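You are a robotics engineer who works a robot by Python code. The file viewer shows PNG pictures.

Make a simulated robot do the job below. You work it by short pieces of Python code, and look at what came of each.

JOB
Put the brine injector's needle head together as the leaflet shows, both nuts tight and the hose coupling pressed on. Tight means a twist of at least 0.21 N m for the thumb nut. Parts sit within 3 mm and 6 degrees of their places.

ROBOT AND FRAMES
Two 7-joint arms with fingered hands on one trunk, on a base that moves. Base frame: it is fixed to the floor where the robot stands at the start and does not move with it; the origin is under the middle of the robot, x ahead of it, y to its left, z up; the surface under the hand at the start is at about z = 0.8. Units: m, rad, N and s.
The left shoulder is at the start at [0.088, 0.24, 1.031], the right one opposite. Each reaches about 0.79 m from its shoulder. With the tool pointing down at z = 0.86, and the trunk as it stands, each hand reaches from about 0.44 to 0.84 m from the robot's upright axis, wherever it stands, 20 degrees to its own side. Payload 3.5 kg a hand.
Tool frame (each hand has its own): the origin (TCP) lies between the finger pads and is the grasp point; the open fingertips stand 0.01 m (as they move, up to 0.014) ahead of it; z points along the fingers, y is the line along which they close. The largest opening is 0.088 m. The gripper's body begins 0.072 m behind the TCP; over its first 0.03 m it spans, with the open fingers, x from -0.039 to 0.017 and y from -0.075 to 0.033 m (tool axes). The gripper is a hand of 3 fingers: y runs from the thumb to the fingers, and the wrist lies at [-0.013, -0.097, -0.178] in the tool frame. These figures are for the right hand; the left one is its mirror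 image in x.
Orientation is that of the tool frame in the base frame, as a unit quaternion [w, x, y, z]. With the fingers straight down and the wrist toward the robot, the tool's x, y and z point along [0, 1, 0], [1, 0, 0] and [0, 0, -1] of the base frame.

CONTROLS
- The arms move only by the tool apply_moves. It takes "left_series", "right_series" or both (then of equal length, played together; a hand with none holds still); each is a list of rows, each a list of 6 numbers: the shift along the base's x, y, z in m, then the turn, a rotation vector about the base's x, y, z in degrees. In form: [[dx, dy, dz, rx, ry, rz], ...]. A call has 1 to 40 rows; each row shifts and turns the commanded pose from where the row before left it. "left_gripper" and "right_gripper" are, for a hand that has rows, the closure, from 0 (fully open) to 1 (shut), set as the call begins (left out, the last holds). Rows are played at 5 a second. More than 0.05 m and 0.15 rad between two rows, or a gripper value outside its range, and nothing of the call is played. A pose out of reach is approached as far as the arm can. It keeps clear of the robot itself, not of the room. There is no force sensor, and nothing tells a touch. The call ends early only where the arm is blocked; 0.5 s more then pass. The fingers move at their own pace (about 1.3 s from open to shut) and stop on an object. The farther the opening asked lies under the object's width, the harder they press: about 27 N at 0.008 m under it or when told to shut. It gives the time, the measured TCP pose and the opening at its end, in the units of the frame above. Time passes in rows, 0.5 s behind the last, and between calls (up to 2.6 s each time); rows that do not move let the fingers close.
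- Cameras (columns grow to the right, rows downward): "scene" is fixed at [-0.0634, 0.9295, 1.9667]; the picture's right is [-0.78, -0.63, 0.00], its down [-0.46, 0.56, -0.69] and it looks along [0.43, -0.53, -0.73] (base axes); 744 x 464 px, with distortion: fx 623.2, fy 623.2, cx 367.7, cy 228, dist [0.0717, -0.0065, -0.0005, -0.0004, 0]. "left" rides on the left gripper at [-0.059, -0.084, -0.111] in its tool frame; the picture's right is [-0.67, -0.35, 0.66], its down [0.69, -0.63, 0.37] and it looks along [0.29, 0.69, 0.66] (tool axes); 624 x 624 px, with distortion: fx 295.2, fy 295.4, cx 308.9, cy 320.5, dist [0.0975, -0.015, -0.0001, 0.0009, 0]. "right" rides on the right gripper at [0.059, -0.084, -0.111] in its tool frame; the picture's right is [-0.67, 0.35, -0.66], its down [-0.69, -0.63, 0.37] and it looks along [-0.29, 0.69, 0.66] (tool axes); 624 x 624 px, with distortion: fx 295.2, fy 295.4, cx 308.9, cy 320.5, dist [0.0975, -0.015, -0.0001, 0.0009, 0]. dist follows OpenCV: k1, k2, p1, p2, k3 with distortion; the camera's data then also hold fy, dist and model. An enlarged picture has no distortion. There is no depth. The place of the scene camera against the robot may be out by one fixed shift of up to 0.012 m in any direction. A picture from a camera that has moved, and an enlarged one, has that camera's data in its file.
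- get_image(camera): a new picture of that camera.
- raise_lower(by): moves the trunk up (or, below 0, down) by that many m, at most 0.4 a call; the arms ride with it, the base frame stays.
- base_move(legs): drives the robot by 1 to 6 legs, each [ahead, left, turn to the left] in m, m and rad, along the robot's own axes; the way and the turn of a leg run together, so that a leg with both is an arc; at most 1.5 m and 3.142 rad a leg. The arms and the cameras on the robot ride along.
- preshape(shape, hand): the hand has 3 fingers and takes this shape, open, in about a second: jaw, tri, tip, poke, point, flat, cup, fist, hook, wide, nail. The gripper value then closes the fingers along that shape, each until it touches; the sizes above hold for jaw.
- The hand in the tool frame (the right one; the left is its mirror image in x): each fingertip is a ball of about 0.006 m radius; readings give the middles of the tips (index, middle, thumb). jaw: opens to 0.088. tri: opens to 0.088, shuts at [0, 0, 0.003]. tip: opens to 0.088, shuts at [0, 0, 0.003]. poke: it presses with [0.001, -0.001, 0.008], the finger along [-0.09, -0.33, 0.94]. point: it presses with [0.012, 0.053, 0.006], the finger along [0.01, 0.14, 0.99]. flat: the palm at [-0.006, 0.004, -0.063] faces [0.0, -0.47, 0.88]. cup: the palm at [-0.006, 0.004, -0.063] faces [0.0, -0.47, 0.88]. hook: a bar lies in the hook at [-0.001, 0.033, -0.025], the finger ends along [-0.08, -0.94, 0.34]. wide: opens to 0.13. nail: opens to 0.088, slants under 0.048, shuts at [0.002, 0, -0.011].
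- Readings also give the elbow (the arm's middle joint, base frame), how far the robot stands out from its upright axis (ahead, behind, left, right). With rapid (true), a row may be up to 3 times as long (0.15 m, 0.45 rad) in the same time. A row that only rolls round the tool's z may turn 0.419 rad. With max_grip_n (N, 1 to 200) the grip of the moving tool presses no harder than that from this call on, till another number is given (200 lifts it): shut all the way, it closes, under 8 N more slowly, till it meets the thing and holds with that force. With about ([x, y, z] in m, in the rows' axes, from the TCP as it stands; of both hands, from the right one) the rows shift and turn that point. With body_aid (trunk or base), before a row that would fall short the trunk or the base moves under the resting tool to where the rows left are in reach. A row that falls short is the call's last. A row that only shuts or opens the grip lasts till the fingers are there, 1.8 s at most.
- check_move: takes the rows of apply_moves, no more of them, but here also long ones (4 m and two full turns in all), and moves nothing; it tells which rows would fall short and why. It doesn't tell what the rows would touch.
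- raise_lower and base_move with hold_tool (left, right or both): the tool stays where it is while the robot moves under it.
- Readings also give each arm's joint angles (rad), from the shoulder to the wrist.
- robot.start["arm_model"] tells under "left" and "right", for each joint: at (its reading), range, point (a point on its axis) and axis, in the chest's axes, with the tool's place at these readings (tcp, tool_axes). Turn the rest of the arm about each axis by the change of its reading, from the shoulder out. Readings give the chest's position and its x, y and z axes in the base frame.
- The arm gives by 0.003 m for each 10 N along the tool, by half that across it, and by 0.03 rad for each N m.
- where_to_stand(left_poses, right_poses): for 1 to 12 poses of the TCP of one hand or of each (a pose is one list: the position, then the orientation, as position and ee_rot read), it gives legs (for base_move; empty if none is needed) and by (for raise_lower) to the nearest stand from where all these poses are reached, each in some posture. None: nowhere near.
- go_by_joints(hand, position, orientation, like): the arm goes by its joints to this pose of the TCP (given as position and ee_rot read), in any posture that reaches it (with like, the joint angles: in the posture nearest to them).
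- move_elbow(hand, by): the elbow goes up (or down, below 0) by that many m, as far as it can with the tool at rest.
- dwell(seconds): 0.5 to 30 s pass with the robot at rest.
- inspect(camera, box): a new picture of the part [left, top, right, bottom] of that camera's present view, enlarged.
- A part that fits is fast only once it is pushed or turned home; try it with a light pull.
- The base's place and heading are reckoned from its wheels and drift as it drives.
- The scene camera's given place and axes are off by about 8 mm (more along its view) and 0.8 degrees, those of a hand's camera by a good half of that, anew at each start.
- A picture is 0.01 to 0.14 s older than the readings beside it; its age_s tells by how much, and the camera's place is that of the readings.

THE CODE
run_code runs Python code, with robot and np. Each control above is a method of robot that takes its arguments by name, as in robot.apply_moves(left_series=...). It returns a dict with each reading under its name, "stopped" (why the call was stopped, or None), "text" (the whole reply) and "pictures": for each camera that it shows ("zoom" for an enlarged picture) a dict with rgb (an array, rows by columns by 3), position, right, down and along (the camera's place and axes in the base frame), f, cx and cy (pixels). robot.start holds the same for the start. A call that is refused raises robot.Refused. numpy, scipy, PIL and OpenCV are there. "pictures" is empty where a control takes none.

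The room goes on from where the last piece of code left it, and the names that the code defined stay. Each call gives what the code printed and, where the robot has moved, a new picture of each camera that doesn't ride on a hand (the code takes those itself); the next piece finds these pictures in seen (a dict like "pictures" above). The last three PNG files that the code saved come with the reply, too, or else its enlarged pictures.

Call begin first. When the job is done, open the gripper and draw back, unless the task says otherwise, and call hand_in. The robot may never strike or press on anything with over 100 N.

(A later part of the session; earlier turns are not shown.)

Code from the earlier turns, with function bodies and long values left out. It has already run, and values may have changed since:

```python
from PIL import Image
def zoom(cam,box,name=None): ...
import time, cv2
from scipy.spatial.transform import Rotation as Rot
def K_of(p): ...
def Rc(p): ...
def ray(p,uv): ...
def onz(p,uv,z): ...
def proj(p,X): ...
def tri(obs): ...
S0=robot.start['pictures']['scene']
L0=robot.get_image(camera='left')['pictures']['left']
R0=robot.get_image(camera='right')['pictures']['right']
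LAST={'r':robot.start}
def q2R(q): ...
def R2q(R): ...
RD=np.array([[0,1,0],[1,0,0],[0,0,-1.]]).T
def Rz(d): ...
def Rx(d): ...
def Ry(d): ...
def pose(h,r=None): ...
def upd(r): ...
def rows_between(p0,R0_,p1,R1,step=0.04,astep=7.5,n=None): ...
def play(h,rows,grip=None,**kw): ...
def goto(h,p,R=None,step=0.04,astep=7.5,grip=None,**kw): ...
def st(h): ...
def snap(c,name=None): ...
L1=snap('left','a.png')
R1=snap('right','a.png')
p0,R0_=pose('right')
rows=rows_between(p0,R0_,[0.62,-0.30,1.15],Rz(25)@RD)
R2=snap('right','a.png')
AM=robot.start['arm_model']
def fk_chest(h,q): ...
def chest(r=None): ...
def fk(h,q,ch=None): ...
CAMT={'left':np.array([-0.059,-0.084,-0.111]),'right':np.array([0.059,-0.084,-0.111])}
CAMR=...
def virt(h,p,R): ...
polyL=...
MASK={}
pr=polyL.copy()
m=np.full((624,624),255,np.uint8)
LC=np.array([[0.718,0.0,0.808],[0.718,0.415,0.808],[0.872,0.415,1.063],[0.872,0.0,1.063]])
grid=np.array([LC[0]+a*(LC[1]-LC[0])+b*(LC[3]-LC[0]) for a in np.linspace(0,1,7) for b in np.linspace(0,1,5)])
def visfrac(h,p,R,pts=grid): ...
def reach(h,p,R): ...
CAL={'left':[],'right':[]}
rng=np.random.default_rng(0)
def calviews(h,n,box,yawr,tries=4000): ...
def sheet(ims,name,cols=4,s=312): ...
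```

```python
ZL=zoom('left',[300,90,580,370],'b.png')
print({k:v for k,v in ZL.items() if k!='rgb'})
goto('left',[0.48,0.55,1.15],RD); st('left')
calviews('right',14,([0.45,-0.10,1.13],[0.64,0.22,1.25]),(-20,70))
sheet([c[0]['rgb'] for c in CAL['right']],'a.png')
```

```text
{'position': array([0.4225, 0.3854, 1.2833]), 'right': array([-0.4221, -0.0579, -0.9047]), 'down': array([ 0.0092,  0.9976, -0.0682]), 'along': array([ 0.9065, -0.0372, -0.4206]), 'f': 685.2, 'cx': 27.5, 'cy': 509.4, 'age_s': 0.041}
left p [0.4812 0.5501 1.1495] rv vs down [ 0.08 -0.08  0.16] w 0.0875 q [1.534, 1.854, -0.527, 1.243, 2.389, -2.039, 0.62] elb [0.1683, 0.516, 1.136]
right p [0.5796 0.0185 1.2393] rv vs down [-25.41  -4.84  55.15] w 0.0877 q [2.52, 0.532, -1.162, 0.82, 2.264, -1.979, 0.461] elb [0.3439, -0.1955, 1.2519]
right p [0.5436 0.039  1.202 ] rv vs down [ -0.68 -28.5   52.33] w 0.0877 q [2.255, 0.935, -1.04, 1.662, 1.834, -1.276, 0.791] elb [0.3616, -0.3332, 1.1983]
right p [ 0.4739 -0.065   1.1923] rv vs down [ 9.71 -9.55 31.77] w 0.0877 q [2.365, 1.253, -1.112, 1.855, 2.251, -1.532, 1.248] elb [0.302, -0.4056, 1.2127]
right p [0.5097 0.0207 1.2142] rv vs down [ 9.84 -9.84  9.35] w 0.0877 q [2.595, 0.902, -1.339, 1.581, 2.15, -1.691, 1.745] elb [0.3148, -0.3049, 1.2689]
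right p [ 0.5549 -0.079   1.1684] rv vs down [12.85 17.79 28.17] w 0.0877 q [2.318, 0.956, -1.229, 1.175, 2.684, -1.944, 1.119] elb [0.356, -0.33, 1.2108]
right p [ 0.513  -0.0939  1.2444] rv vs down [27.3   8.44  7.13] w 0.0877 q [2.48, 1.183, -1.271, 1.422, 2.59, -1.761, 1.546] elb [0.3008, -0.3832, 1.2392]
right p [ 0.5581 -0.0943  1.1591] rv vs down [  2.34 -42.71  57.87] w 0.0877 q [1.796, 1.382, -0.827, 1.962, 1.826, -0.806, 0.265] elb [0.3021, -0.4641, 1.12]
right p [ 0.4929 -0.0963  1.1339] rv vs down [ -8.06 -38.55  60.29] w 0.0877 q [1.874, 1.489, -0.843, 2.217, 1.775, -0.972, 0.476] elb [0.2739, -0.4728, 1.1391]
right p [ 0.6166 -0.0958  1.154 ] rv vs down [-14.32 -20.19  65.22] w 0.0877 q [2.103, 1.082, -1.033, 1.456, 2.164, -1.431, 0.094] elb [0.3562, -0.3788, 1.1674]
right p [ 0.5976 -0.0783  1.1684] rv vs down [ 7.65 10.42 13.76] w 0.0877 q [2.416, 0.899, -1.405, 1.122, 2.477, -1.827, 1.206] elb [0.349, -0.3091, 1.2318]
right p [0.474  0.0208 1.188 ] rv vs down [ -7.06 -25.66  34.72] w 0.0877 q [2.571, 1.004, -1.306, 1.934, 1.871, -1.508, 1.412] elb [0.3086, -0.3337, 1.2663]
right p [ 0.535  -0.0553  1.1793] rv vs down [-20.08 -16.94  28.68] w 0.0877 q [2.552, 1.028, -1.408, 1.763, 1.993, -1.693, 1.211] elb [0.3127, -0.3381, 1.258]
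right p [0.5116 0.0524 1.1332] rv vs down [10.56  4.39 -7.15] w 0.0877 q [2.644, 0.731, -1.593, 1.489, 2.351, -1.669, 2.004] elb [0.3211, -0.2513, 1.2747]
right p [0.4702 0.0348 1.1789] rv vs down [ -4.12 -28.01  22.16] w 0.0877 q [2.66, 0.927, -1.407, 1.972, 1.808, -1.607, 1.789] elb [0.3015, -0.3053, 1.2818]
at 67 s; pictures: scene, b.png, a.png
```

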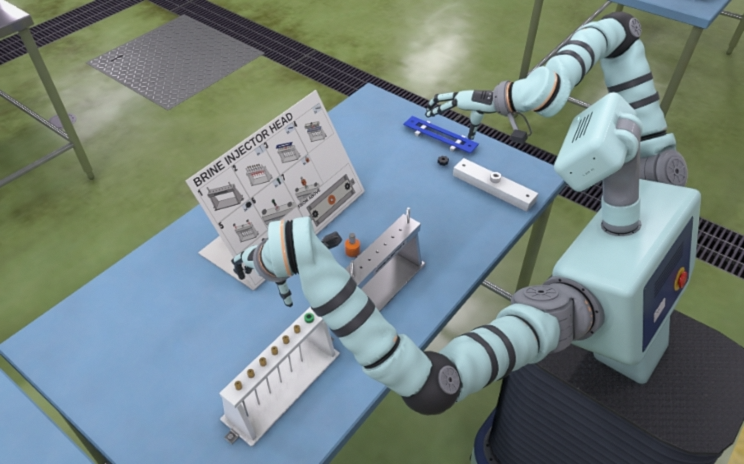

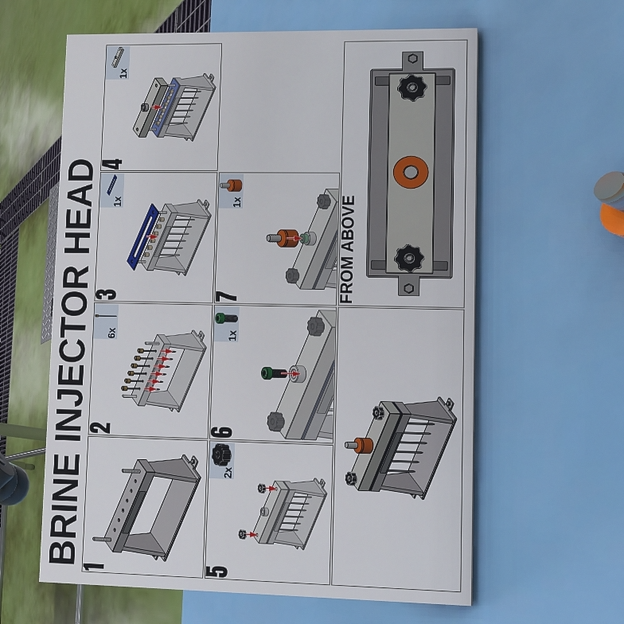

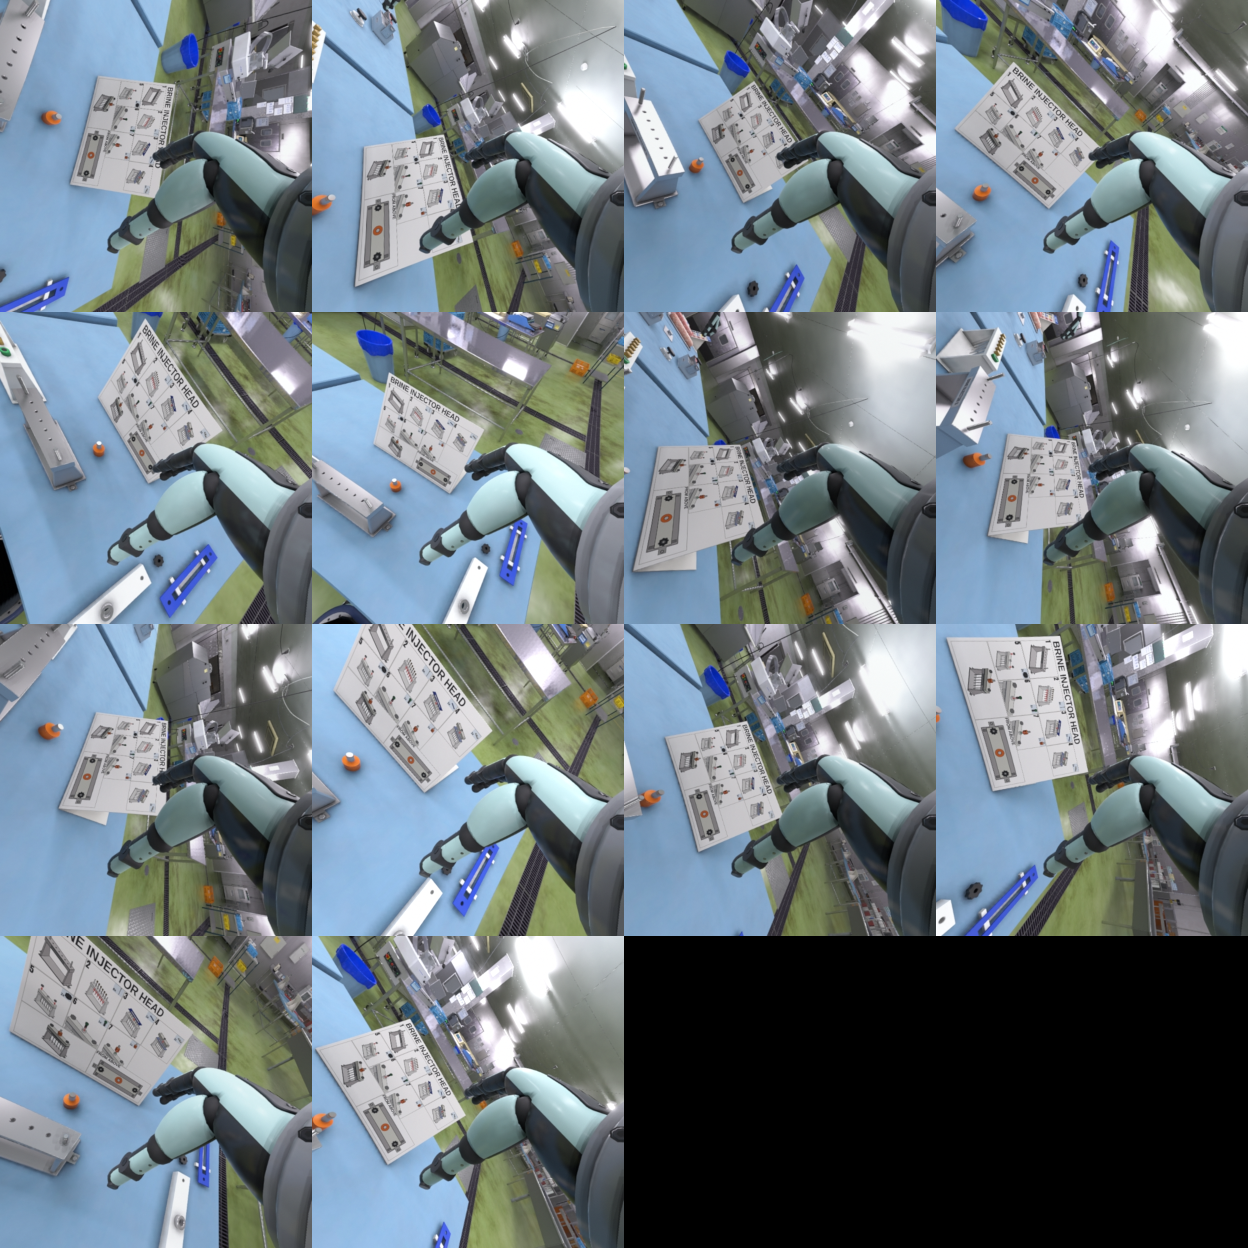

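```python
from scipy.optimize import least_squares
TW,TH=840,594
Hh=cv2.getPerspectiveTransform(np.float32([[39,582],[67,34],[478,28],[471,605]]),np.float32([[0,0],[TW,0],[TW,TH],[0,TH]]))
TEMP=cv2.warpPerspective(cv2.cvtColor(ZL['rgb'],cv2.COLOR_RGB2GRAY),Hh,(TW,TH),flags=cv2.INTER_CUBIC)
# leaflet frame: origin TL, ex to TR, ey down
def leafpose0():
    TL=np.array([0.857,0.4125,1.066]);TR=np.array([0.882,-0.002,1.0606]);BR=np.array([0.731,-0.006,0.805])
    ex=TR-TL;ex/=np.linalg.norm(ex);ey=BR-TR;ey-=ex*(ex@ey);ey/=np.linalg.norm(ey)
    return TL,np.array([ex,ey,np.cross(ex,ey)]).T
LEAF=leafpose0()
def nrm(im,s=12):
    im=im.astype(np.float32); a=cv2.GaussianBlur(im,(0,0),s); d=im-a
    v=np.sqrt(cv2.GaussianBlur(d*d,(0,0),s*1.5))+8
    return np.clip(128+45*d/v,0,255).astype(np.uint8)
TB=cv2.GaussianBlur(TEMP,(0,0),1.3)
mk=np.zeros((TH,TW),np.uint8);mk[20:-20,20:-20]=255
FP=cv2.goodFeaturesToTrack(cv2.GaussianBlur(TEMP,(0,0),2),160,0.03,22,mask=mk,blockSize=15).reshape(-1,2)
FXY=FP*0.0005
print(len(FP))
gu,gv=np.meshgrid(np.arange(0,TW+1,1.0)[:TW],np.arange(TH))
SC=np.array([[0.0005,0],[0,0.0005]])
def t2l(uv): 
    uv=np.array(uv,float).reshape(-1,2); return np.c_[uv@SC.T,np.zeros(len(uv))]
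def projfast(P,X):
    Xc=(X-np.array(P['position']))@Rc(P); z=np.maximum(Xc[:,2],1e-3); x=Xc[:,0]/z;y=Xc[:,1]/z
    d=P.get('dist',None)
    if d is not None:
        r2=np.minimum(x*x+y*y,4);k=1+d[0]*r2+d[1]*r2*r2+d[4]*r2**3
        x,y=x*k+2*d[2]*x*y+d[3]*(r2+2*x*x),y*k+d[2]*(r2+2*y*y)+2*d[3]*x*y
    return np.c_[P['f']*x+P['cx'],P.get('fy',P['f'])*y+P['cy']]
def setpose(P,pos,R):
    Q=dict(P);Q['position']=np.array(pos);Q['right']=R[:,0];Q['down']=R[:,1];Q['along']=R[:,2];return Q
def rectify(P,leaf,mask=None):
    X=t2l(np.c_[gu.ravel(),gv.ravel()])@leaf[1].T+leaf[0]
    uv=projfast(P,X).astype(np.float32).reshape(TH,TW,2)
    g=cv2.cvtColor(P['rgb'],cv2.COLOR_RGB2GRAY)
    im=cv2.remap(g,uv[...,0],uv[...,1],cv2.INTER_CUBIC,borderValue=150)
    m=cv2.remap(mask if mask is not None else np.full(g.shape,255,np.uint8),uv[...,0],uv[...,1],cv2.INTER_NEAREST,borderValue=0)
    return im,m
TN=nrm(TB)
def matchleaf(P,leaf,mask,search):
    im,m=rectify(P,leaf,mask); I=nrm(im); w=18; out=[]
    m=cv2.erode(m,np.ones((2*w+1,2*w+1),np.uint8),borderValue=255)
    Ip=cv2.copyMakeBorder(I,80,80,80,80,cv2.BORDER_CONSTANT,value=128)
    for i,(u,v) in enumerate(FP.astype(int)):
        if m[v,u]==0: continue
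        T=TN[v-w:v+w+1,u-w:u+w+1]
        Sx=Ip[v+80-w-search:v+80+w+1+search,u+80-w-search:u+80+w+1+search]
        c=cv2.matchTemplate(Sx,T,cv2.TM_CCOEFF_NORMED);_,mx,_,(a,b)=cv2.minMaxLoc(c)
        if mx<0.7 or a in(0,2*search) or b in (0,2*search): continue
        da=0.5*(c[b,a-1]-c[b,a+1])/(c[b,a-1]-2*c[b,a]+c[b,a+1]);db=0.5*(c[b-1,a]-c[b+1,a])/(c[b-1,a]-2*c[b,a]+c[b+1,a])
        out.append((i,u+a+da-search,v+b+db-search))
    if not out: return np.zeros(0,int),np.zeros((0,2))
    out=np.array(out); idx=out[:,0].astype(int)
    return idx,projfast(P,t2l(out[:,1:])@leaf[1].T+leaf[0])
def pnp(P,X,uv,sp=0.05,sr=0.1,fs=0.3):
    R0_=Rc(P);p0=np.array(P['position'])
    def mkP(x): return setpose(P,p0+x[:3],Rot.from_rotvec(x[3:]).as_matrix()@R0_)
    def f(x): return np.r_[(projfast(mkP(x),X)-uv).ravel(),0.2*x[:3]/sp,0.2*x[3:]/sr]
    s=least_squares(f,np.zeros(6),loss='cauchy',f_scale=fs*10,x_scale=0.01)
    s=least_squares(f,s.x,loss='cauchy',f_scale=fs,x_scale=0.01)
    Q=mkP(s.x); e=np.linalg.norm(projfast(Q,X)-uv,axis=1)
    return Q,e
def locleaf(P,leaf,mask,searches=(40,8,4),**kw):
    Q=P
    for s in searches:
        idx,uv=matchleaf(Q,leaf,mask,s)
        if len(idx)<8: return None,idx,uv,None
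        Q,e=pnp(Q,t2l(FP[idx])@leaf[1].T+leaf[0],uv,**kw)
    return Q,idx,uv,e
OBS=[]
for h in CAL:
    for P,r in CAL[h]:
        Q,idx,uv,e=locleaf(P,LEAF,MASK[h])
        ok=e<1.0
        OBS.append((h,P,r,Q,idx[ok],uv[ok]))
        print(h,len(idx),ok.sum(),np.median(e).round(3),(Q['position']-P['position'])*1000,Rot.from_matrix(Rc(Q)@Rc(P).T).as_rotvec(degrees=True).round(2))
Image.fromarray(TEMP).save('a.png')
```

```text
160
left 158 158 0.229 [-15.1467 -15.1329   1.776 ] [0.08 0.19 1.76]
left 150 148 0.4 [ -7.2551 -22.2665   8.4321] [0.25 0.67 1.86]
left 153 153 0.186 [-12.4156 -19.189    4.2473] [-0.04  0.16  1.52]
left 148 148 0.217 [-13.582  -16.1521   3.7222] [0.02 0.21 1.63]
left 159 159 0.312 [-11.9749 -17.2395   2.8009] [-0.1  -0.02  1.48]
left 156 156 0.253 [-12.3576 -18.8873   1.6343] [ 0.11 -0.11  1.52]
left 160 159 0.277 [ -9.537  -15.7079   3.2299] [-0.1   0.17  1.02]
left 149 144 0.27 [ -7.1659 -14.7628   7.1035] [-0.06  0.87  1.04]
left 152 152 0.235 [-13.8156 -16.9555   4.2646] [0.04 0.22 1.68]
left 150 150 0.284 [-10.6623 -17.0229   3.8837] [0.   0.24 1.42]
left 154 154 0.239 [-13.3273 -18.7739   2.6347] [ 0.14 -0.09  1.8 ]
left 158 157 0.246 [-11.9673 -17.9031   2.8499] [-0.04  0.03  1.48]
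right 146 146 0.219 [  5.7552 -26.0924   0.4736] [0.81 0.1  2.65]
right 141 131 0.194 [  9.2228 -27.0004   3.3038] [0.68 0.16 2.58]
right 133 132 0.149 [ 15.6591 -32.9448  -0.6671] [0.69 0.26 2.9 ]
right 152 150 0.22 [  6.4893 -35.227   -0.5437] [0.76 0.22 2.87]
right 141 141 0.142 [ 14.1614 -25.7278  -4.7914] [1.02 0.18 2.78]
right 149 149 0.165 [ 12.2425 -31.3399  -5.7332] [0.92 0.09 2.67]
right 143 142 0.168 [ 13.1446 -23.2322   2.5573] [0.49 0.09 2.34]
right 137 137 0.164 [ 13.7443 -25.5478   4.3131] [0.46 0.25 2.47]
right 135 135 0.187 [ 12.0251 -20.0311  -1.014 ] [0.59 0.15 2.54]
right 146 142 0.195 [  9.0765 -25.2556  -3.6929] [0.96 0.15 2.85]
right 154 151 0.208 [ 10.7221 -34.0311   5.4042] [0.6  0.51 2.9 ]
right 160 153 0.24 [  9.9065 -29.1383   3.5472] [0.46 0.56 2.75]
right 143 140 0.283 [  0.189  -31.2528  -0.5654] [0.94 0.12 2.94]
right 160 158 0.24 [  8.9769 -36.0982   8.2439] [0.55 0.79 2.88]
at 67 s; pictures: a.png
```

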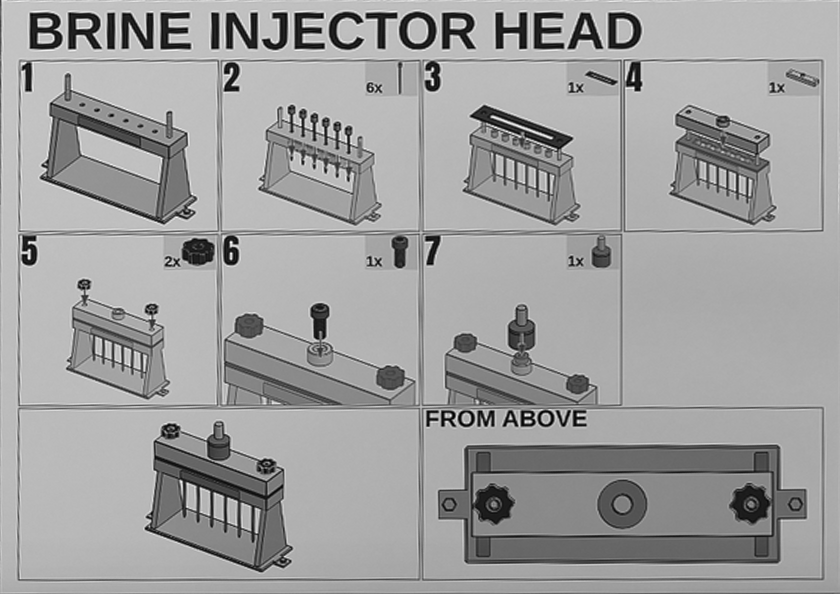

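```python
from scipy.sparse import lil_matrix
def Rv(v): return Rot.from_rotvec(v).as_matrix()
for h,P,r,Q,idx,uv in OBS[::3]:
    p,R=pose(h,r); print(h,(R.T@(P['position']-p))*1000,Rot.from_matrix((R@CAMR[h]).T@Rc(P)).as_rotvec(degrees=True).round(2))
def plane(uv,a):
    x=(uv[:,0]-420)*0.0005;y=(uv[:,1]-297)*0.0005;w=1+a[3]*x+a[4]*y
    return np.c_[((1+a[0])*x+a[2]*y)/w+0.21,(1+a[1])*y/w+0.1485,np.zeros(len(x))]
def toolfromP(h,P):
    R=Rc(P)@CAMR[h].T; return P['position']-R@CAMT[h],R
def unpack(x):
    a=x[:5];leaf=(LEAF[0]+x[5:8],Rv(x[8:11])@LEAF[1])
    he={'left':(CAMT['left']+x[11:14],Rv(x[14:17])@CAMR['left']),'right':(CAMT['right']+x[17:20],Rv(x[20:23])@CAMR['right'])}
    return a,leaf,he,{'left':x[23:27],'right':x[27:31]}
NG=31
def res(x,src='P',wi=1.0):
    a,leaf,he,intr=unpack(x); X=plane(FP,a)@leaf[1].T+leaf[0]; out=[]
    for k,(h,P,r,Q,idx,uv) in enumerate(OBS):
        d=x[NG+6*k:NG+6*k+6]
        p,R=toolfromP(h,P) if src=='P' else pose(h,r)
        p=p+d[:3];R=Rv(d[3:])@R
        C=setpose(P,p+R@he[h][0],R@he[h][1]); i=intr[h]
        C['f']=P['f']*(1+i[0]);C['fy']=P['fy']*(1+i[0]);C['cx']=P['cx']+i[1]*300;C['cy']=P['cy']+i[2]*300;C['dist']=P['dist']+np.array([i[3],0,0,0,0])
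        out.append(np.r_[(projfast(C,X[idx])-uv).ravel()/0.4,d[:3]/0.0007,d[3:]/0.003])
    out.append(np.r_[x[11:14]/0.004,x[14:17]/0.008,x[17:20]/0.004,x[20:23]/0.008,x[23:31]/0.003*wi])
    return np.concatenate(out)
def solveBA(src,wi):
    x0=np.zeros(NG+6*len(OBS)); n=len(res(x0)); Sp=lil_matrix((n,len(x0)),dtype=int); Sp[:,:NG]=1; o=0
    for k,ob in enumerate(OBS):
        m=2*len(ob[4])+6; Sp[o:o+m,NG+6*k:NG+6*k+6]=1;o+=m
    x=x0
    for it in range(6):
        r0=res(x,src,wi); J=np.zeros((n,len(x)))
        for j in range(NG):
            xx=x.copy();xx[j]+=1e-6;J[:,j]=(res(xx,src,wi)-r0)/1e-6
        for j in range(6):
            xx=x.copy();xx[NG+j::6]+=1e-6;dj=(res(xx,src,wi)-r0)/1e-6;o=0
            for k,ob in enumerate(OBS):
                m=2*len(ob[4])+6;J[o:o+m,NG+6*k+j]=dj[o:o+m];o+=m
        x=x-np.linalg.solve(J.T@J,J.T@r0)
    cov=np.linalg.inv(J.T@J); sd=np.sqrt(np.diag(cov))
    r0=res(x,src,wi);d=x[NG:].reshape(-1,6)
    print(src,wi,'rms',np.sqrt(np.mean(r0**2))*0.4,'a',x[:5]);print(' L',x[11:14]*1000,np.degrees(x[14:17]),'sd',sd[11:14]*1000);print(' R',x[17:20]*1000,np.degrees(x[20:23]),'sd',sd[17:20]*1000)
    print(' intr',x[23:31],' pose noise',d[:,:3].std(0)*1000,np.degrees(d[:,3:].std(0)),'leaf',unpack(x)[1][0])
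    return x
xP=solveBA('P',100);xr=solveBA('r',100);xP1=solveBA('P',1)
```

```text
left [ -60.6424  -82.5808 -110.4168] [-0.01  0.03 -0.02]
left [ -58.3402  -85.3215 -108.2957] [ 0.11  0.05 -0.16]
left [ -57.9746  -86.1321 -111.6906] [-0.04  0.14 -0.15]
left [ -57.0718  -84.8982 -112.0767] [ 0.06  0.06 -0.04]
right [  59.435   -83.3019 -110.9683] [-0.12 -0.04  0.06]
right [  57.4013  -86.0459 -109.2454] [ 0.04 -0.05  0.01]
right [  59.0958  -85.8226 -109.8183] [-0.02 -0.13  0.06]
right [  57.6045  -84.5265 -109.6125] [-0.17  0.07  0.1 ]
right [  57.8665  -83.5287 -111.4234] [-0.06 -0.01  0.13]
P 100 rms 0.07795049651117723 a [ 0.0008  0.0112  0.0013 -0.0029  0.0107]
 L [ 1.867 -1.301 -2.231] [-0.0673 -0.2136 -0.1954] sd [0.6746 0.7959 0.8179]
 R [-3.5549  2.6671 -2.5659] [-0.0179 -0.4152 -0.4666] sd [0.5725 0.7344 0.8212]
 intr [-0. -0. -0.  0.  0. -0. -0. -0.]  pose noise [0.3519 0.5286 0.3608] [0.0621 0.0638 0.0532] leaf [0.8728 0.4194 1.0623]
r 100 rms 0.07886900682702667 a [-0.0001  0.0104  0.0011 -0.0032  0.0112]
 L [ 2.303  -2.1524 -2.1801] [-0.1203 -0.3587 -0.2965] sd [0.6748 0.7955 0.8168]
 R [-4.3187  1.6441 -2.9122] [ 0.0091 -0.4208 -0.5496] sd [0.5726 0.7335 0.8207]
 intr [-0. -0. -0.  0.  0. -0. -0. -0.]  pose noise [0.3728 0.447  0.5112] [0.0586 0.0675 0.0475] leaf [0.8719 0.4194 1.0633]
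P 1 rms 0.07678306249251377 a [ 0.0013  0.0117  0.0012 -0.0016  0.011 ]
 L [ 2.1229 -0.8501 -3.3043] [-0.0624 -0.1917 -0.1276] sd [0.8774 1.1091 1.217 ]
 R [-2.696   2.5439 -2.7414] [-0.0228 -0.3866 -0.4151] sd [0.7444 0.945  1.0387]
 intr [-0.0003 -0.0012 -0.001   0.0001  0.0001 -0.0011 -0.0011 -0.0002]  pose noise [0.3323 0.4902 0.3525] [0.067  0.0634 0.0503] leaf [0.873  0.4191 1.0626]
at 67 s; pictures: none, as the robot has not moved
```

```python
def avgpose(a,b):
    return (a[0]+b[0])/2, Rv(0.5*Rot.from_matrix(b[1]@a[1].T).as_rotvec())@a[1]
def res(x,src='A',wi=1.0):
    a,leaf,he,intr=unpack(x); X=plane(FP,a)@leaf[1].T+leaf[0]; out=[]
    for k,(h,P,r,Q,idx,uv) in enumerate(OBS):
        d=x[NG+6*k:NG+6*k+6]
        p,R=avgpose(toolfromP(h,P),pose(h,r))
        p=p+d[:3];R=Rv(d[3:])@R
        C=setpose(P,p+R@he[h][0],R@he[h][1]); i=intr[h]
        C['f']=P['f']*(1+i[0]);C['fy']=P['fy']*(1+i[0]);C['cx']=P['cx']+i[1]*300;C['cy']=P['cy']+i[2]*300;C['dist']=P['dist']+np.array([i[3],0,0,0,0])
        out.append(np.r_[(projfast(C,X[idx])-uv).ravel()/0.15,d[:3]/0.0006,d[3:]/0.0012])
    out.append(np.r_[x[11:14]/0.004,x[14:17]/0.008,x[17:20]/0.004,x[20:23]/0.008,x[23:31]/0.003*wi])
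    return np.concatenate(out)
xA=solveBA('A',100)
PA,LEAF1,HE,_=unpack(xA)
def t2l(uv): return plane(np.array(uv,float).reshape(-1,2),PA)
LEAF=LEAF1
OBS0=OBS;OBS=[]
for h,P,r,Q,_,_ in OBS0:
    p,R=avgpose(toolfromP(h,P),pose(h,r)); C=setpose(P,p+R@HE[h][0],R@HE[h][1])
    Q,idx,uv,e=locleaf(C,LEAF,MASK[h],(8,4)); ok=e<0.4
    OBS.append((h,P,r,Q,idx[ok],uv[ok]))
xA=solveBA('A',100)
xA1=solveBA('A',1)
PA,LEAF,HE,_=unpack(xA)
print(HE,LEAF)
```

```text
A 100 rms 0.19204100335586827 a [ 0.0009  0.0114  0.0012 -0.003   0.0109]
 L [ 1.9384 -2.0798 -2.4509] [-0.0794 -0.2917 -0.3068] sd [0.4461 0.527  0.5771]
 R [-4.2509  2.13   -2.952 ] [ 0.0084 -0.4003 -0.5719] sd [0.3713 0.4954 0.5812]
 intr [-0. -0. -0.  0.  0. -0. -0. -0.]  pose noise [0.3372 0.4858 0.3756] [0.0331 0.0469 0.0289] leaf [0.8721 0.4198 1.0627]
A 100 rms 0.17908196722121345 a [ 0.0011  0.0116  0.0011 -0.0032  0.0112]
 L [ 1.8889 -2.1951 -2.4978] [-0.0872 -0.284  -0.3036] sd [0.4447 0.5256 0.576 ]
 R [-4.2379  1.9867 -3.0356] [ 0.005  -0.4018 -0.5634] sd [0.3704 0.4918 0.58  ]
 intr [-0. -0. -0.  0.  0. -0. -0. -0.]  pose noise [0.3275 0.4972 0.3787] [0.0334 0.0442 0.03  ] leaf [0.8721 0.4197 1.0627]
A 1 rms 0.17665209489129055 a [ 0.0016  0.012   0.001  -0.0019  0.0114]
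 L [ 2.297  -1.6928 -3.4342] [-0.0779 -0.2612 -0.243 ] sd [0.5163 0.6764 0.7645]
 R [-3.4747  1.9565 -3.1907] [ 0.007  -0.3778 -0.5101] sd [0.4231 0.5803 0.6605]
 intr [-0.0005 -0.0013 -0.0007 -0.0002  0.     -0.0009 -0.001  -0.0003]  pose noise [0.2952 0.43   0.3836] [0.0352 0.0342 0.0292] leaf [0.8723 0.4195 1.0629]
{'left': (array([-0.0571, -0.0862, -0.1135]), array([[-0.674 ,  0.6811,  0.2861],
       [-0.3439, -0.6321,  0.6944],
       [ 0.6538,  0.3696,  0.6602]])), 'right': (array([ 0.0548, -0.082 , -0.114 ]), array([[-0.6608, -0.6949, -0.2835],
       [ 0.355 , -0.6222,  0.6977],
       [-0.6612,  0.3604,  0.6579]]))} (array([0.8721, 0.4197, 1.0627]), array([[ 0.0303, -0.4998,  0.8656],
       [-0.9995, -0.0144,  0.0267],
       [-0.0009, -0.866 , -0.5   ]]))
at 67 s; pictures: none, as the robot has not moved
```

```python
CMD={h:pose(h) for h in ['left','right']}
LOG=[]
def play(h,rows,grip=None,**kw):
    r=None
    for i in range(0,len(rows),40):
        a={h+'_series':rows[i:i+40]}
        if grip is not None: a[h+'_gripper']=float(grip)
        r=upd(robot.apply_moves(**a,**kw))
        p,R=CMD[h]
        for w in rows[i:i+40]:
            p=p+np.array(w[:3]);R=Rot.from_rotvec(w[3:],degrees=True).as_matrix()@R
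        CMD[h]=(p,R)
        if r.get('stopped'):
            CMD[h]=pose(h); break
    return r
def goto(h,p,R=None,step=0.04,astep=7.5,grip=None,n=None,**kw):
    p0,R0_=CMD[h]
    if R is None: R=R0_
    return play(h,rows_between(p0,R0_,p,R,step,astep,n),grip,**kw)
def st(h):
    r=LAST['r'];p,R=pose(h)
    print(h,'p',p,'rv',Rot.from_matrix(R@RD.T).as_rotvec(degrees=True).round(2),'meas-cmd mm',((p-CMD[h][0])*1000).round(1),Rot.from_matrix(R@CMD[h][1].T).as_rotvec(degrees=True).round(2),'w',r[h+'_width'],'q',r[h+'_joint angles'])
def shot(h,name=None,leaf=True,mask=None,verbose=True):
    P=robot.get_image(camera=h)['pictures'][h]
    if name: Image.fromarray(P['rgb']).save(name)
    p,R=avgpose(toolfromP(h,P),pose(h)); C=setpose(P,p+R@HE[h][0],R@HE[h][1]); C['raw']=(P['position'],Rc(P)); C['h']=h; C['loc']=False
    C['tool']=(p,R)
    if leaf:
        Xc=(grid-C['position'])@Rc(C)
        if visfrac(h,p,R)>0.15:
            Q,idx,uv,e=locleaf(C,LEAF,MASK[h] if mask is None else mask,(12,4),sp=0.0012,sr=0.002,fs=0.2)
            if Q is not None and (e<0.4).sum()>=15:
                Rt=Rc(Q)@HE[h][1].T; pt=Q['position']-Rt@HE[h][0]; Q['tool']=(pt,Rt);Q['loc']=True
                if verbose: print(' leaf',len(idx),np.median(e).round(2),'vis-meas',((pt-p)*1000).round(2),'vis-cmd',((pt-CMD[h][0])*1000).round(2),Rot.from_matrix(Rt@CMD[h][1].T).as_rotvec(degrees=True).round(2))
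                C=Q
    return C
def zshot(C,center,half,name=None):
    c=np.array(center,float)
    if c.size==3: c=proj(C,c)
    W,H=C['rgb'].shape[1],C['rgb'].shape[0]
    hx,hy=half,half*H/W
    c=np.clip(c,[hx,hy],[W-hx,H-hy])
    Z=zoom(C['h'],[c[0]-hx,c[1]-hy,c[0]+hx,c[1]+hy],name)
    Z=dict(Z); Z['rawz']=(Z['position'],Rc(Z)); Z=setpose(Z,C['position'],Rc(C)); Z['h']=C['h']; Z['tool']=C.get('tool')
    return Z
goto('right',[0.50,-0.30,1.18],RD); st('right')
goto('left',[0.47,0.40,1.12],Rz(-15)@Rx(-15)@Ry(10)@RD); st('left')
A1=shot('left','a.png')
A1z=zshot(A1,[0.49,0.28,0.95],80,'b.png'); print(A1z['rawz'][0]-A1['raw'][0],Rot.from_matrix(A1z['rawz'][1]@A1['raw'][1].T).as_rotvec(degrees=True))
```

```text
right p [ 0.4988 -0.2991  1.1804] rv [0.   0.32 0.08] meas-cmd mm [-1.2  0.9  0.4] [-0.    0.32  0.08] w 0.0877 q [2.546, 1.606, -1.47, 1.735, 2.403, -1.972, 1.333]
left p [0.4707 0.3989 1.1214] rv [-13.71  11.75 -15.83] meas-cmd mm [ 0.7 -1.1  1.4] [-0.1  -0.04  0.38] w 0.0875 q [1.506, 1.758, -0.518, 1.499, 2.779, -2.136, 0.927]
 leaf 139 0.04 vis-meas [-0.17 -0.65  0.92] vis-cmd [ 0.09 -1.19  2.01] [ 0.04 -0.05  0.35]
[0. 0. 0.] [0. 0. 0.]
at 71 s; pictures: scene, a.png, b.png
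```

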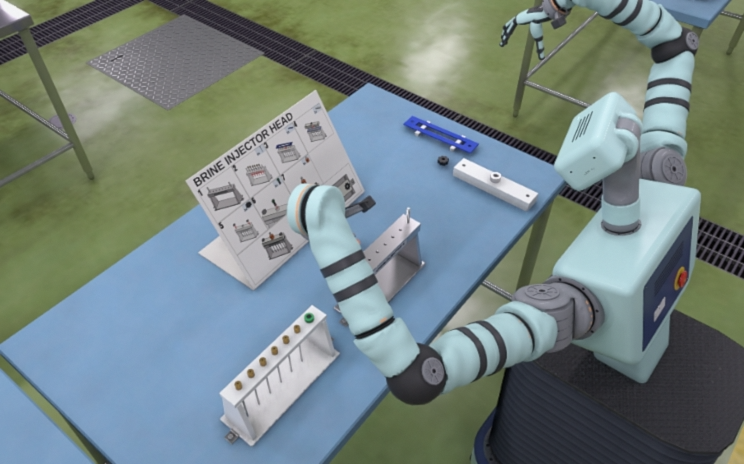

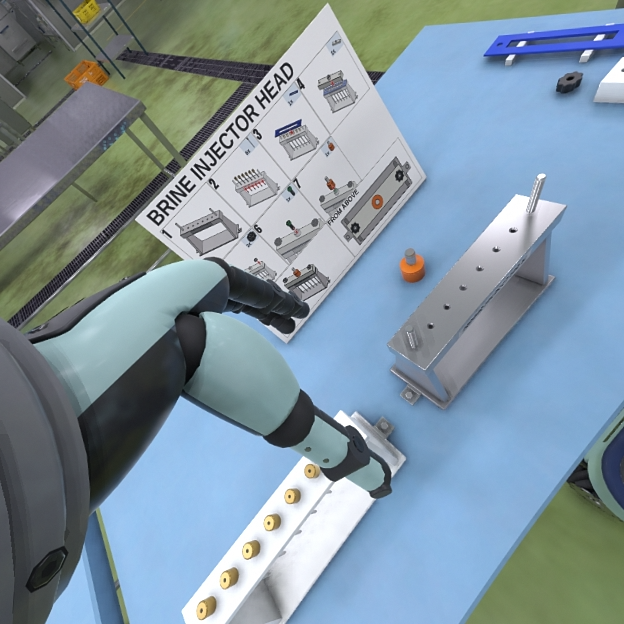

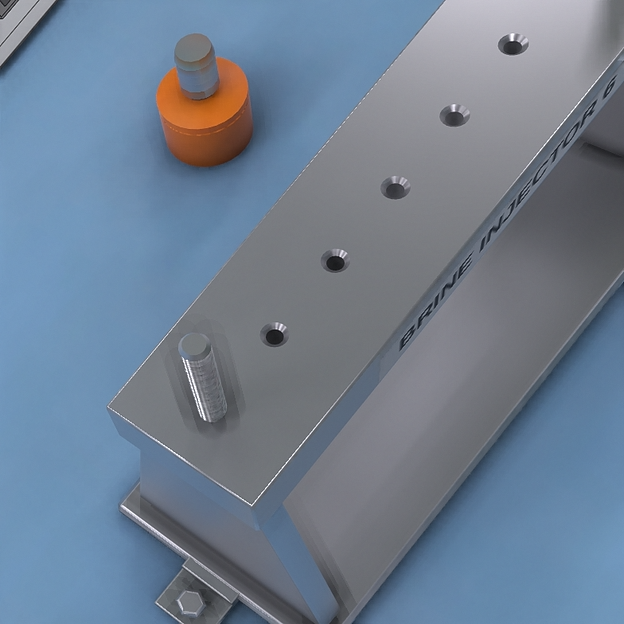

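```python
A1z2=zshot(A1,[0.49,0.15,0.96],80)
A1z3=zshot(A1,[0.488,0.55,0.95],100)
goto('left',[0.44,0.56,1.12],Rz(-30)@Rx(-15)@Ry(0)@RD); st('left')
A2=shot('left','a.png')
A2z=zshot(A2,[0.49,0.25,0.95],80)
A2z3=zshot(A2,[0.488,0.53,0.95],110)
goto('right',[0.50,0.03,1.13],Rz(15)@Rx(15)@Ry(10)@RD); st('right')
B1=shot('right','b.png')
B1z=zshot(B1,[0.49,0.23,0.96],130)
sheet([A1z2['rgb'],A1z3['rgb'],A2z['rgb'],A2z3['rgb'],B1z['rgb']],'c.png',3,624)
```

```text
left p [0.4576 0.4718 1.1218] rv [-14.15   8.26 -22.08] meas-cmd mm [ 17.6 -88.2   1.8] [1.97 4.92 7.06] w 0.0875 q [1.145, 1.742, -0.119, 1.269, 2.866, -2.306, 0.724]
 leaf 150 0.04 vis-meas [0.1  0.06 0.37] vis-cmd [ 17.88 -88.47   1.76] [1.96 4.99 7.16]
right p [0.5014 0.03   1.1289] rv [13.63 12.   16.24] meas-cmd mm [ 1.4 -0.  -1.1] [0.03 0.14 0.07] w 0.0877 q [2.47, 0.888, -1.435, 1.55, 2.416, -1.534, 1.513]
 leaf 139 0.07 vis-meas [0.51 0.5  0.06] vis-cmd [ 0.88 -0.18 -2.34] [0.01 0.16 0.04]
at 75 s; pictures: scene, a.png, b.png, c.png
```

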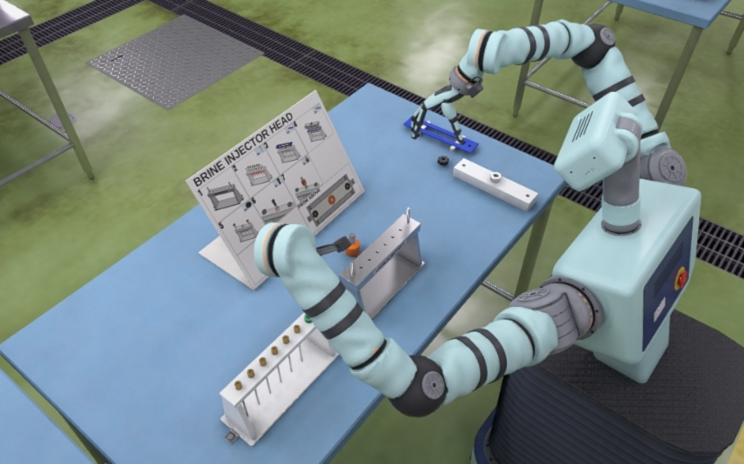

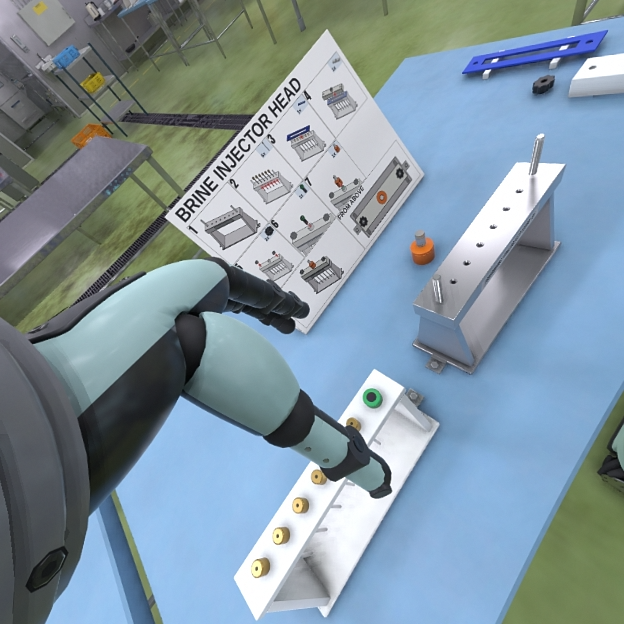

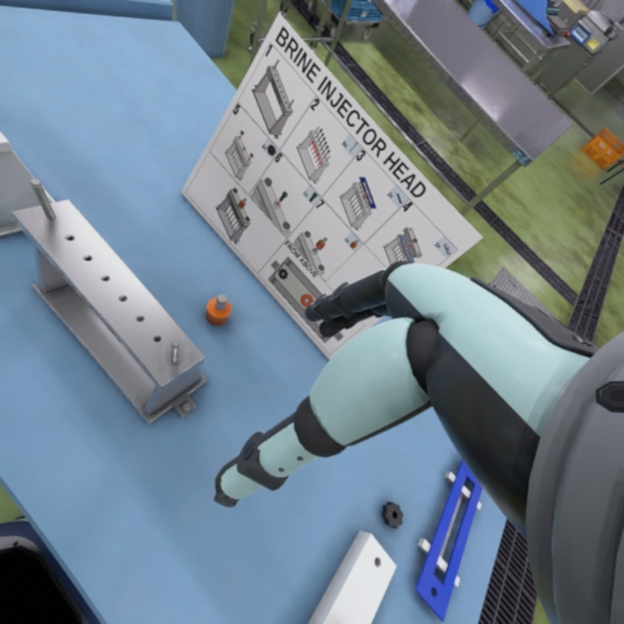

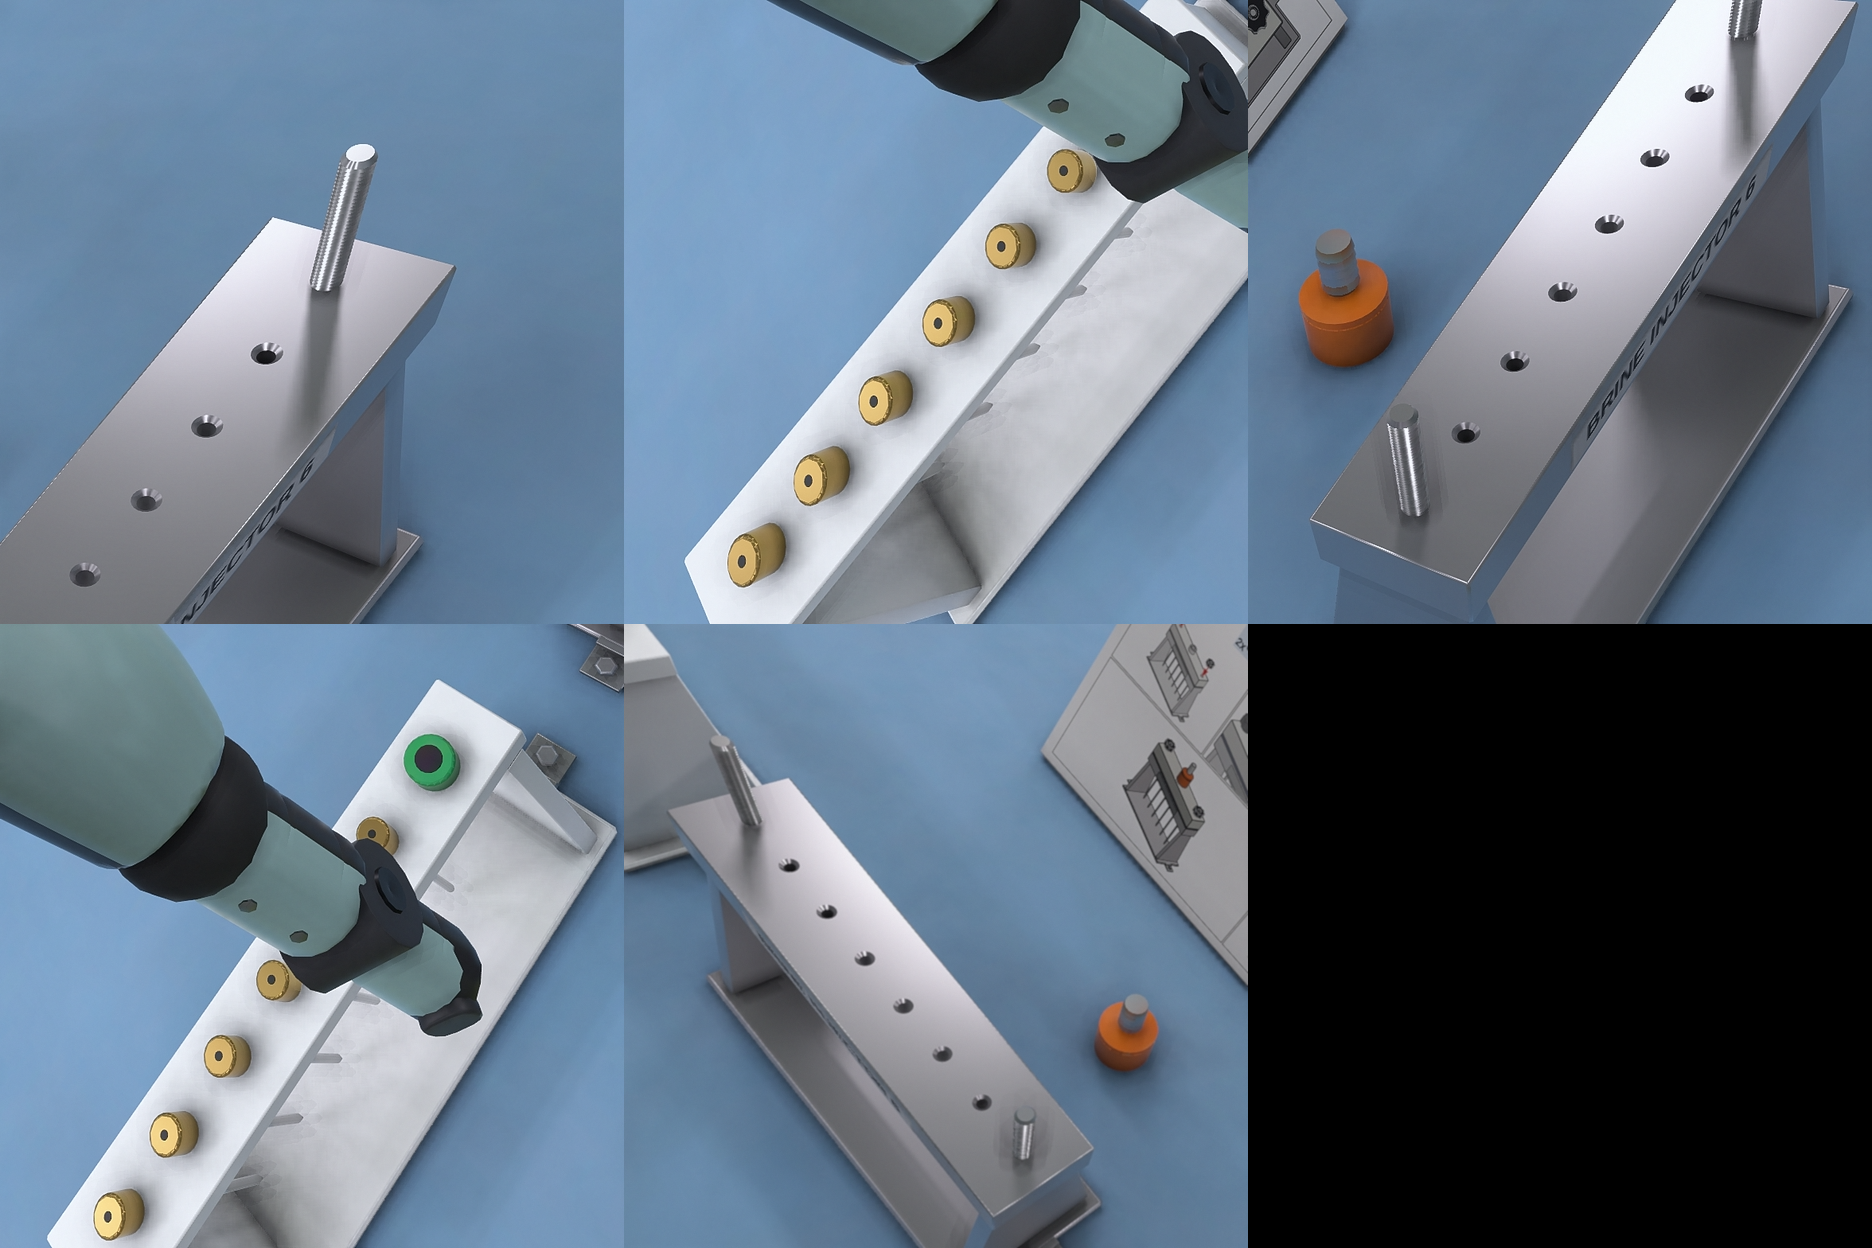

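```python
def play(h,rows,grip=None,tol=0.006,**kw):
    r=None
    for i in range(0,len(rows),40):
        a={h+'_series':rows[i:i+40]}
        if grip is not None: a[h+'_gripper']=float(grip)
        r=upd(robot.apply_moves(**a,**kw))
        p,R=CMD[h]
        for w in rows[i:i+40]:
            p=p+np.array(w[:3]);R=Rot.from_rotvec(w[3:],degrees=True).as_matrix()@R
        CMD[h]=(p,R); m=pose(h)
        bad=np.linalg.norm(m[0]-p)>tol or np.linalg.norm(Rot.from_matrix(m[1]@R.T).as_rotvec(degrees=True))>2.5
        if r.get('stopped') or bad:
            print('SHORT',(m[0]-p)*1000,Rot.from_matrix(m[1]@R.T).as_rotvec(degrees=True)); print(r['text'])
            CMD[h]=m; raise RuntimeError('move fell short')
    return r
CMD['left']=pose('left')
def T(name,*obs):
    X,e=tri(obs); print(name,X,(e*1000).round(2)); return X
a2=lambda u,v:(A2z,(u-1248,v)); b1=lambda u,v:(B1z,(u-624,v-624))
H=[T('h1',(A1z,(274.5,334.5)),a2(1465.5,432.5),b1(789,865)),
T('h2',(A1z,(335,260.5)),a2(1514.5,361.5),b1(826.5,911.5)),
T('h3',(A1z,(395.5,187.5)),a2(1562.5,292),b1(864.5,958.5),(A1z2,(85,574))),
T('h4',(A1z,(454.5,115.5)),a2(1609,224),b1(903,1005.5),(A1z2,(146.5,499.5))),
T('h5',(A1z,(513,44)),a2(1654.5,158),b1(942,1053.5),(A1z2,(207,426))),
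T('h6',a2(1699,93),b1(982,1102),(A1z2,(267,353)))]
SL=T('studL',(A1z,(195,346)),a2(1403,413),b1(721,741))
SR=T('studR',(A1z2,(361,153)),b1(1025,1114))
T('c LF',(A1z,(253,504)),a2(1468,583),b1(668,809))
T('c LB',(A1z,(108,406)),a2(1311,519),b1(788,779))
T('c RF',(A1z2,(456,266)),b1(991,1214))
T('c RB',(A1z2,(273,217)),b1(1093,1153))
CP=T('coupling',(A1z,(194,48)),a2(1334,242),b1(1135,1004))
a13=lambda u,v:(A1z3,(u-624,v)); a23=lambda u,v:(A2z3,(u,v-624))
N=[T('n1',a13(1063.5,171),a23(372,833)),None,T('n3',a13(938,323.5),a23(271,979.5)),T('n4',a13(873.5,401.5),a23(218.5,1056)),T('n5',a13(808,481),a23(164,1135.5)),T('n6',a13(741.5,562),a23(108,1217))]
print(onz(A1z3,(1001-624,246.5),N[2][2]),onz(A2z3,(428.5,758.5-624),0.947))
```

```text
h1 [0.5019 0.2863 0.933 ] [0.43 0.23 0.65]
h2 [0.5022 0.2582 0.9329] [0.33 0.25 0.56]
h3 [0.5025 0.2301 0.9329] [0.28 0.21 0.61 0.23]
h4 [0.5029 0.2021 0.9331] [0.26 0.18 0.66 0.29]
h5 [0.5033 0.174  0.9331] [0.22 0.23 0.63 0.28]
h6 [0.5038 0.1459 0.9331] [0.27 0.65 0.4 ]
studL [0.5013 0.3143 0.9788] [0.61 0.38 0.93]
studR [0.5041 0.1178 0.9792] [0.42 0.42]
c LF [0.4769 0.3303 0.9331] [0.67 0.61 1.11]
c LB [0.5255 0.3309 0.9325] [0.21 0.14 0.33]
c RF [0.4796 0.1021 0.934 ] [0.58 0.58]
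c RB [0.5287 0.1003 0.9313] [0.29 0.29]
coupling [0.6231 0.1774 0.8598] [0.33 0.22 0.51]
n1 [0.4981 0.4866 0.9418] [0.11 0.11]
n3 [0.4977 0.5492 0.9405] [0.17 0.17]
n4 [0.4972 0.5802 0.9407] [0.09 0.09]
n5 [0.4968 0.6114 0.9405] [0.05 0.05]
n6 [0.496  0.6419 0.9414] [0.02 0.02]
[0.498  0.5181 0.9405] [0.4951 0.4527 0.947 ]
at 75 s; pictures: none, as the robot has not moved
```

```python
def chk(h,wps,verbose=True):
    p0,R0_=CMD[h]; rows=[]
    for p,R in wps:
        rows+=rows_between(p0,R0_,p,R,0.15,25); p0,R0_=np.array(p),R
    t=robot.check_move(**{h+'_series':rows})['text']
    if verbose: print(t)
    return t.startswith('every row')
goto('right',[0.50,-0.25,1.15],RD)
chk('left',[([0.497,0.487,1.08],RD),([0.497,0.487,0.935],RD),([0.497,0.487,1.09],RD),([0.504,0.146,1.09],RD),([0.504,0.146,0.94],RD),([0.504,0.146,1.09],RD),([0.497,0.642,1.09],RD),([0.497,0.642,0.935],RD)])
goto('left',[0.497,0.50,1.08],RD); st('left')
ims=[]
for shp in ['jaw','tri','tip']:
    r=upd(robot.preshape(shape=shp,hand='left')); print(shp,r['left_width'],r['left_fingertips'])
    for g in [0.6,0.85,1.0]:
        r=play('left',[[0]*6],g); print(g,r['left_width'],r['left_fingertips'])
        if g==0.85:
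            C=shot('left',verbose=False); ims.append(zshot(C,(330,380),100)['rgb'])
    r=play('left',[[0]*6],0)
sheet(ims,'a.png',3,624)
```

```text
every row is in reach
left fingertips at the last pose, as now bent (base frame): [[0.545, 0.636, 0.932], [0.546, 0.65, 0.931], [0.446, 0.641, 0.933]]
left p [0.4958 0.5003 1.0796] rv [0. 0. 0.] meas-cmd mm [-1.2  0.3 -0.4] [ 0. -0.  0.] w 0.0875 q [0.649, 1.689, 0.342, 1.546, 2.213, -1.96, 0.805]
jaw 0.0875 [[-0.005, 0.0488, 0.002], [0.0087, 0.0501, 0.0034], [-0.0002, -0.0505, 0.0009]]
0.6 0.0324 [[-0.0045, 0.0233, 0.0038], [0.0093, 0.0225, 0.0041], [0.0004, -0.0241, 0.003]]
0.85 0.0131 [[-0.0047, 0.0117, 0.003], [0.0094, 0.0124, 0.0032], [-0.0003, -0.0127, 0.0034]]
1.0 0.0 [[-0.0048, 0.0025, 0.0033], [0.0099, 0.0003, 0.0029], [0.0017, -0.0018, 0.0025]]
tri 0.0814 [[-0.007, 0.0503, 0.0016], [0.0078, 0.0503, 0.0025], [0.0007, -0.0505, 0.0002]]
0.6 0.036 [[-0.0063, 0.0233, 0.0034], [0.0068, 0.0226, 0.0025], [0.0, -0.0233, 0.0025]]
0.85 0.0133 [[-0.0069, 0.0126, 0.0034], [0.0071, 0.0129, 0.0029], [-0.0005, -0.0131, 0.0025]]
1.0 0.0001 [[-0.0068, 0.0032, 0.0025], [0.0074, 0.0013, 0.0013], [0.0, -0.0008, 0.0012]]
tip 0.0807 [[0.0007, 0.0473, 0.0015], [0.0079, -0.0024, -0.0347], [-0.0004, -0.0502, 0.0]]
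0.6 0.0334 [[0.0002, 0.0226, 0.0029], [0.0084, -0.0029, -0.0396], [0.0003, -0.0232, 0.0028]]
0.85 0.0094 [[-0.0009, 0.0094, 0.003], [0.0071, -0.0036, -0.0403], [-0.0003, -0.0096, 0.0023]]
1.0 0.0 [[-0.0014, 0.0048, 0.0038], [0.0071, -0.0036, -0.0403], [-0.0007, -0.0043, 0.0031]]
at 109 s; pictures: scene, a.png
```

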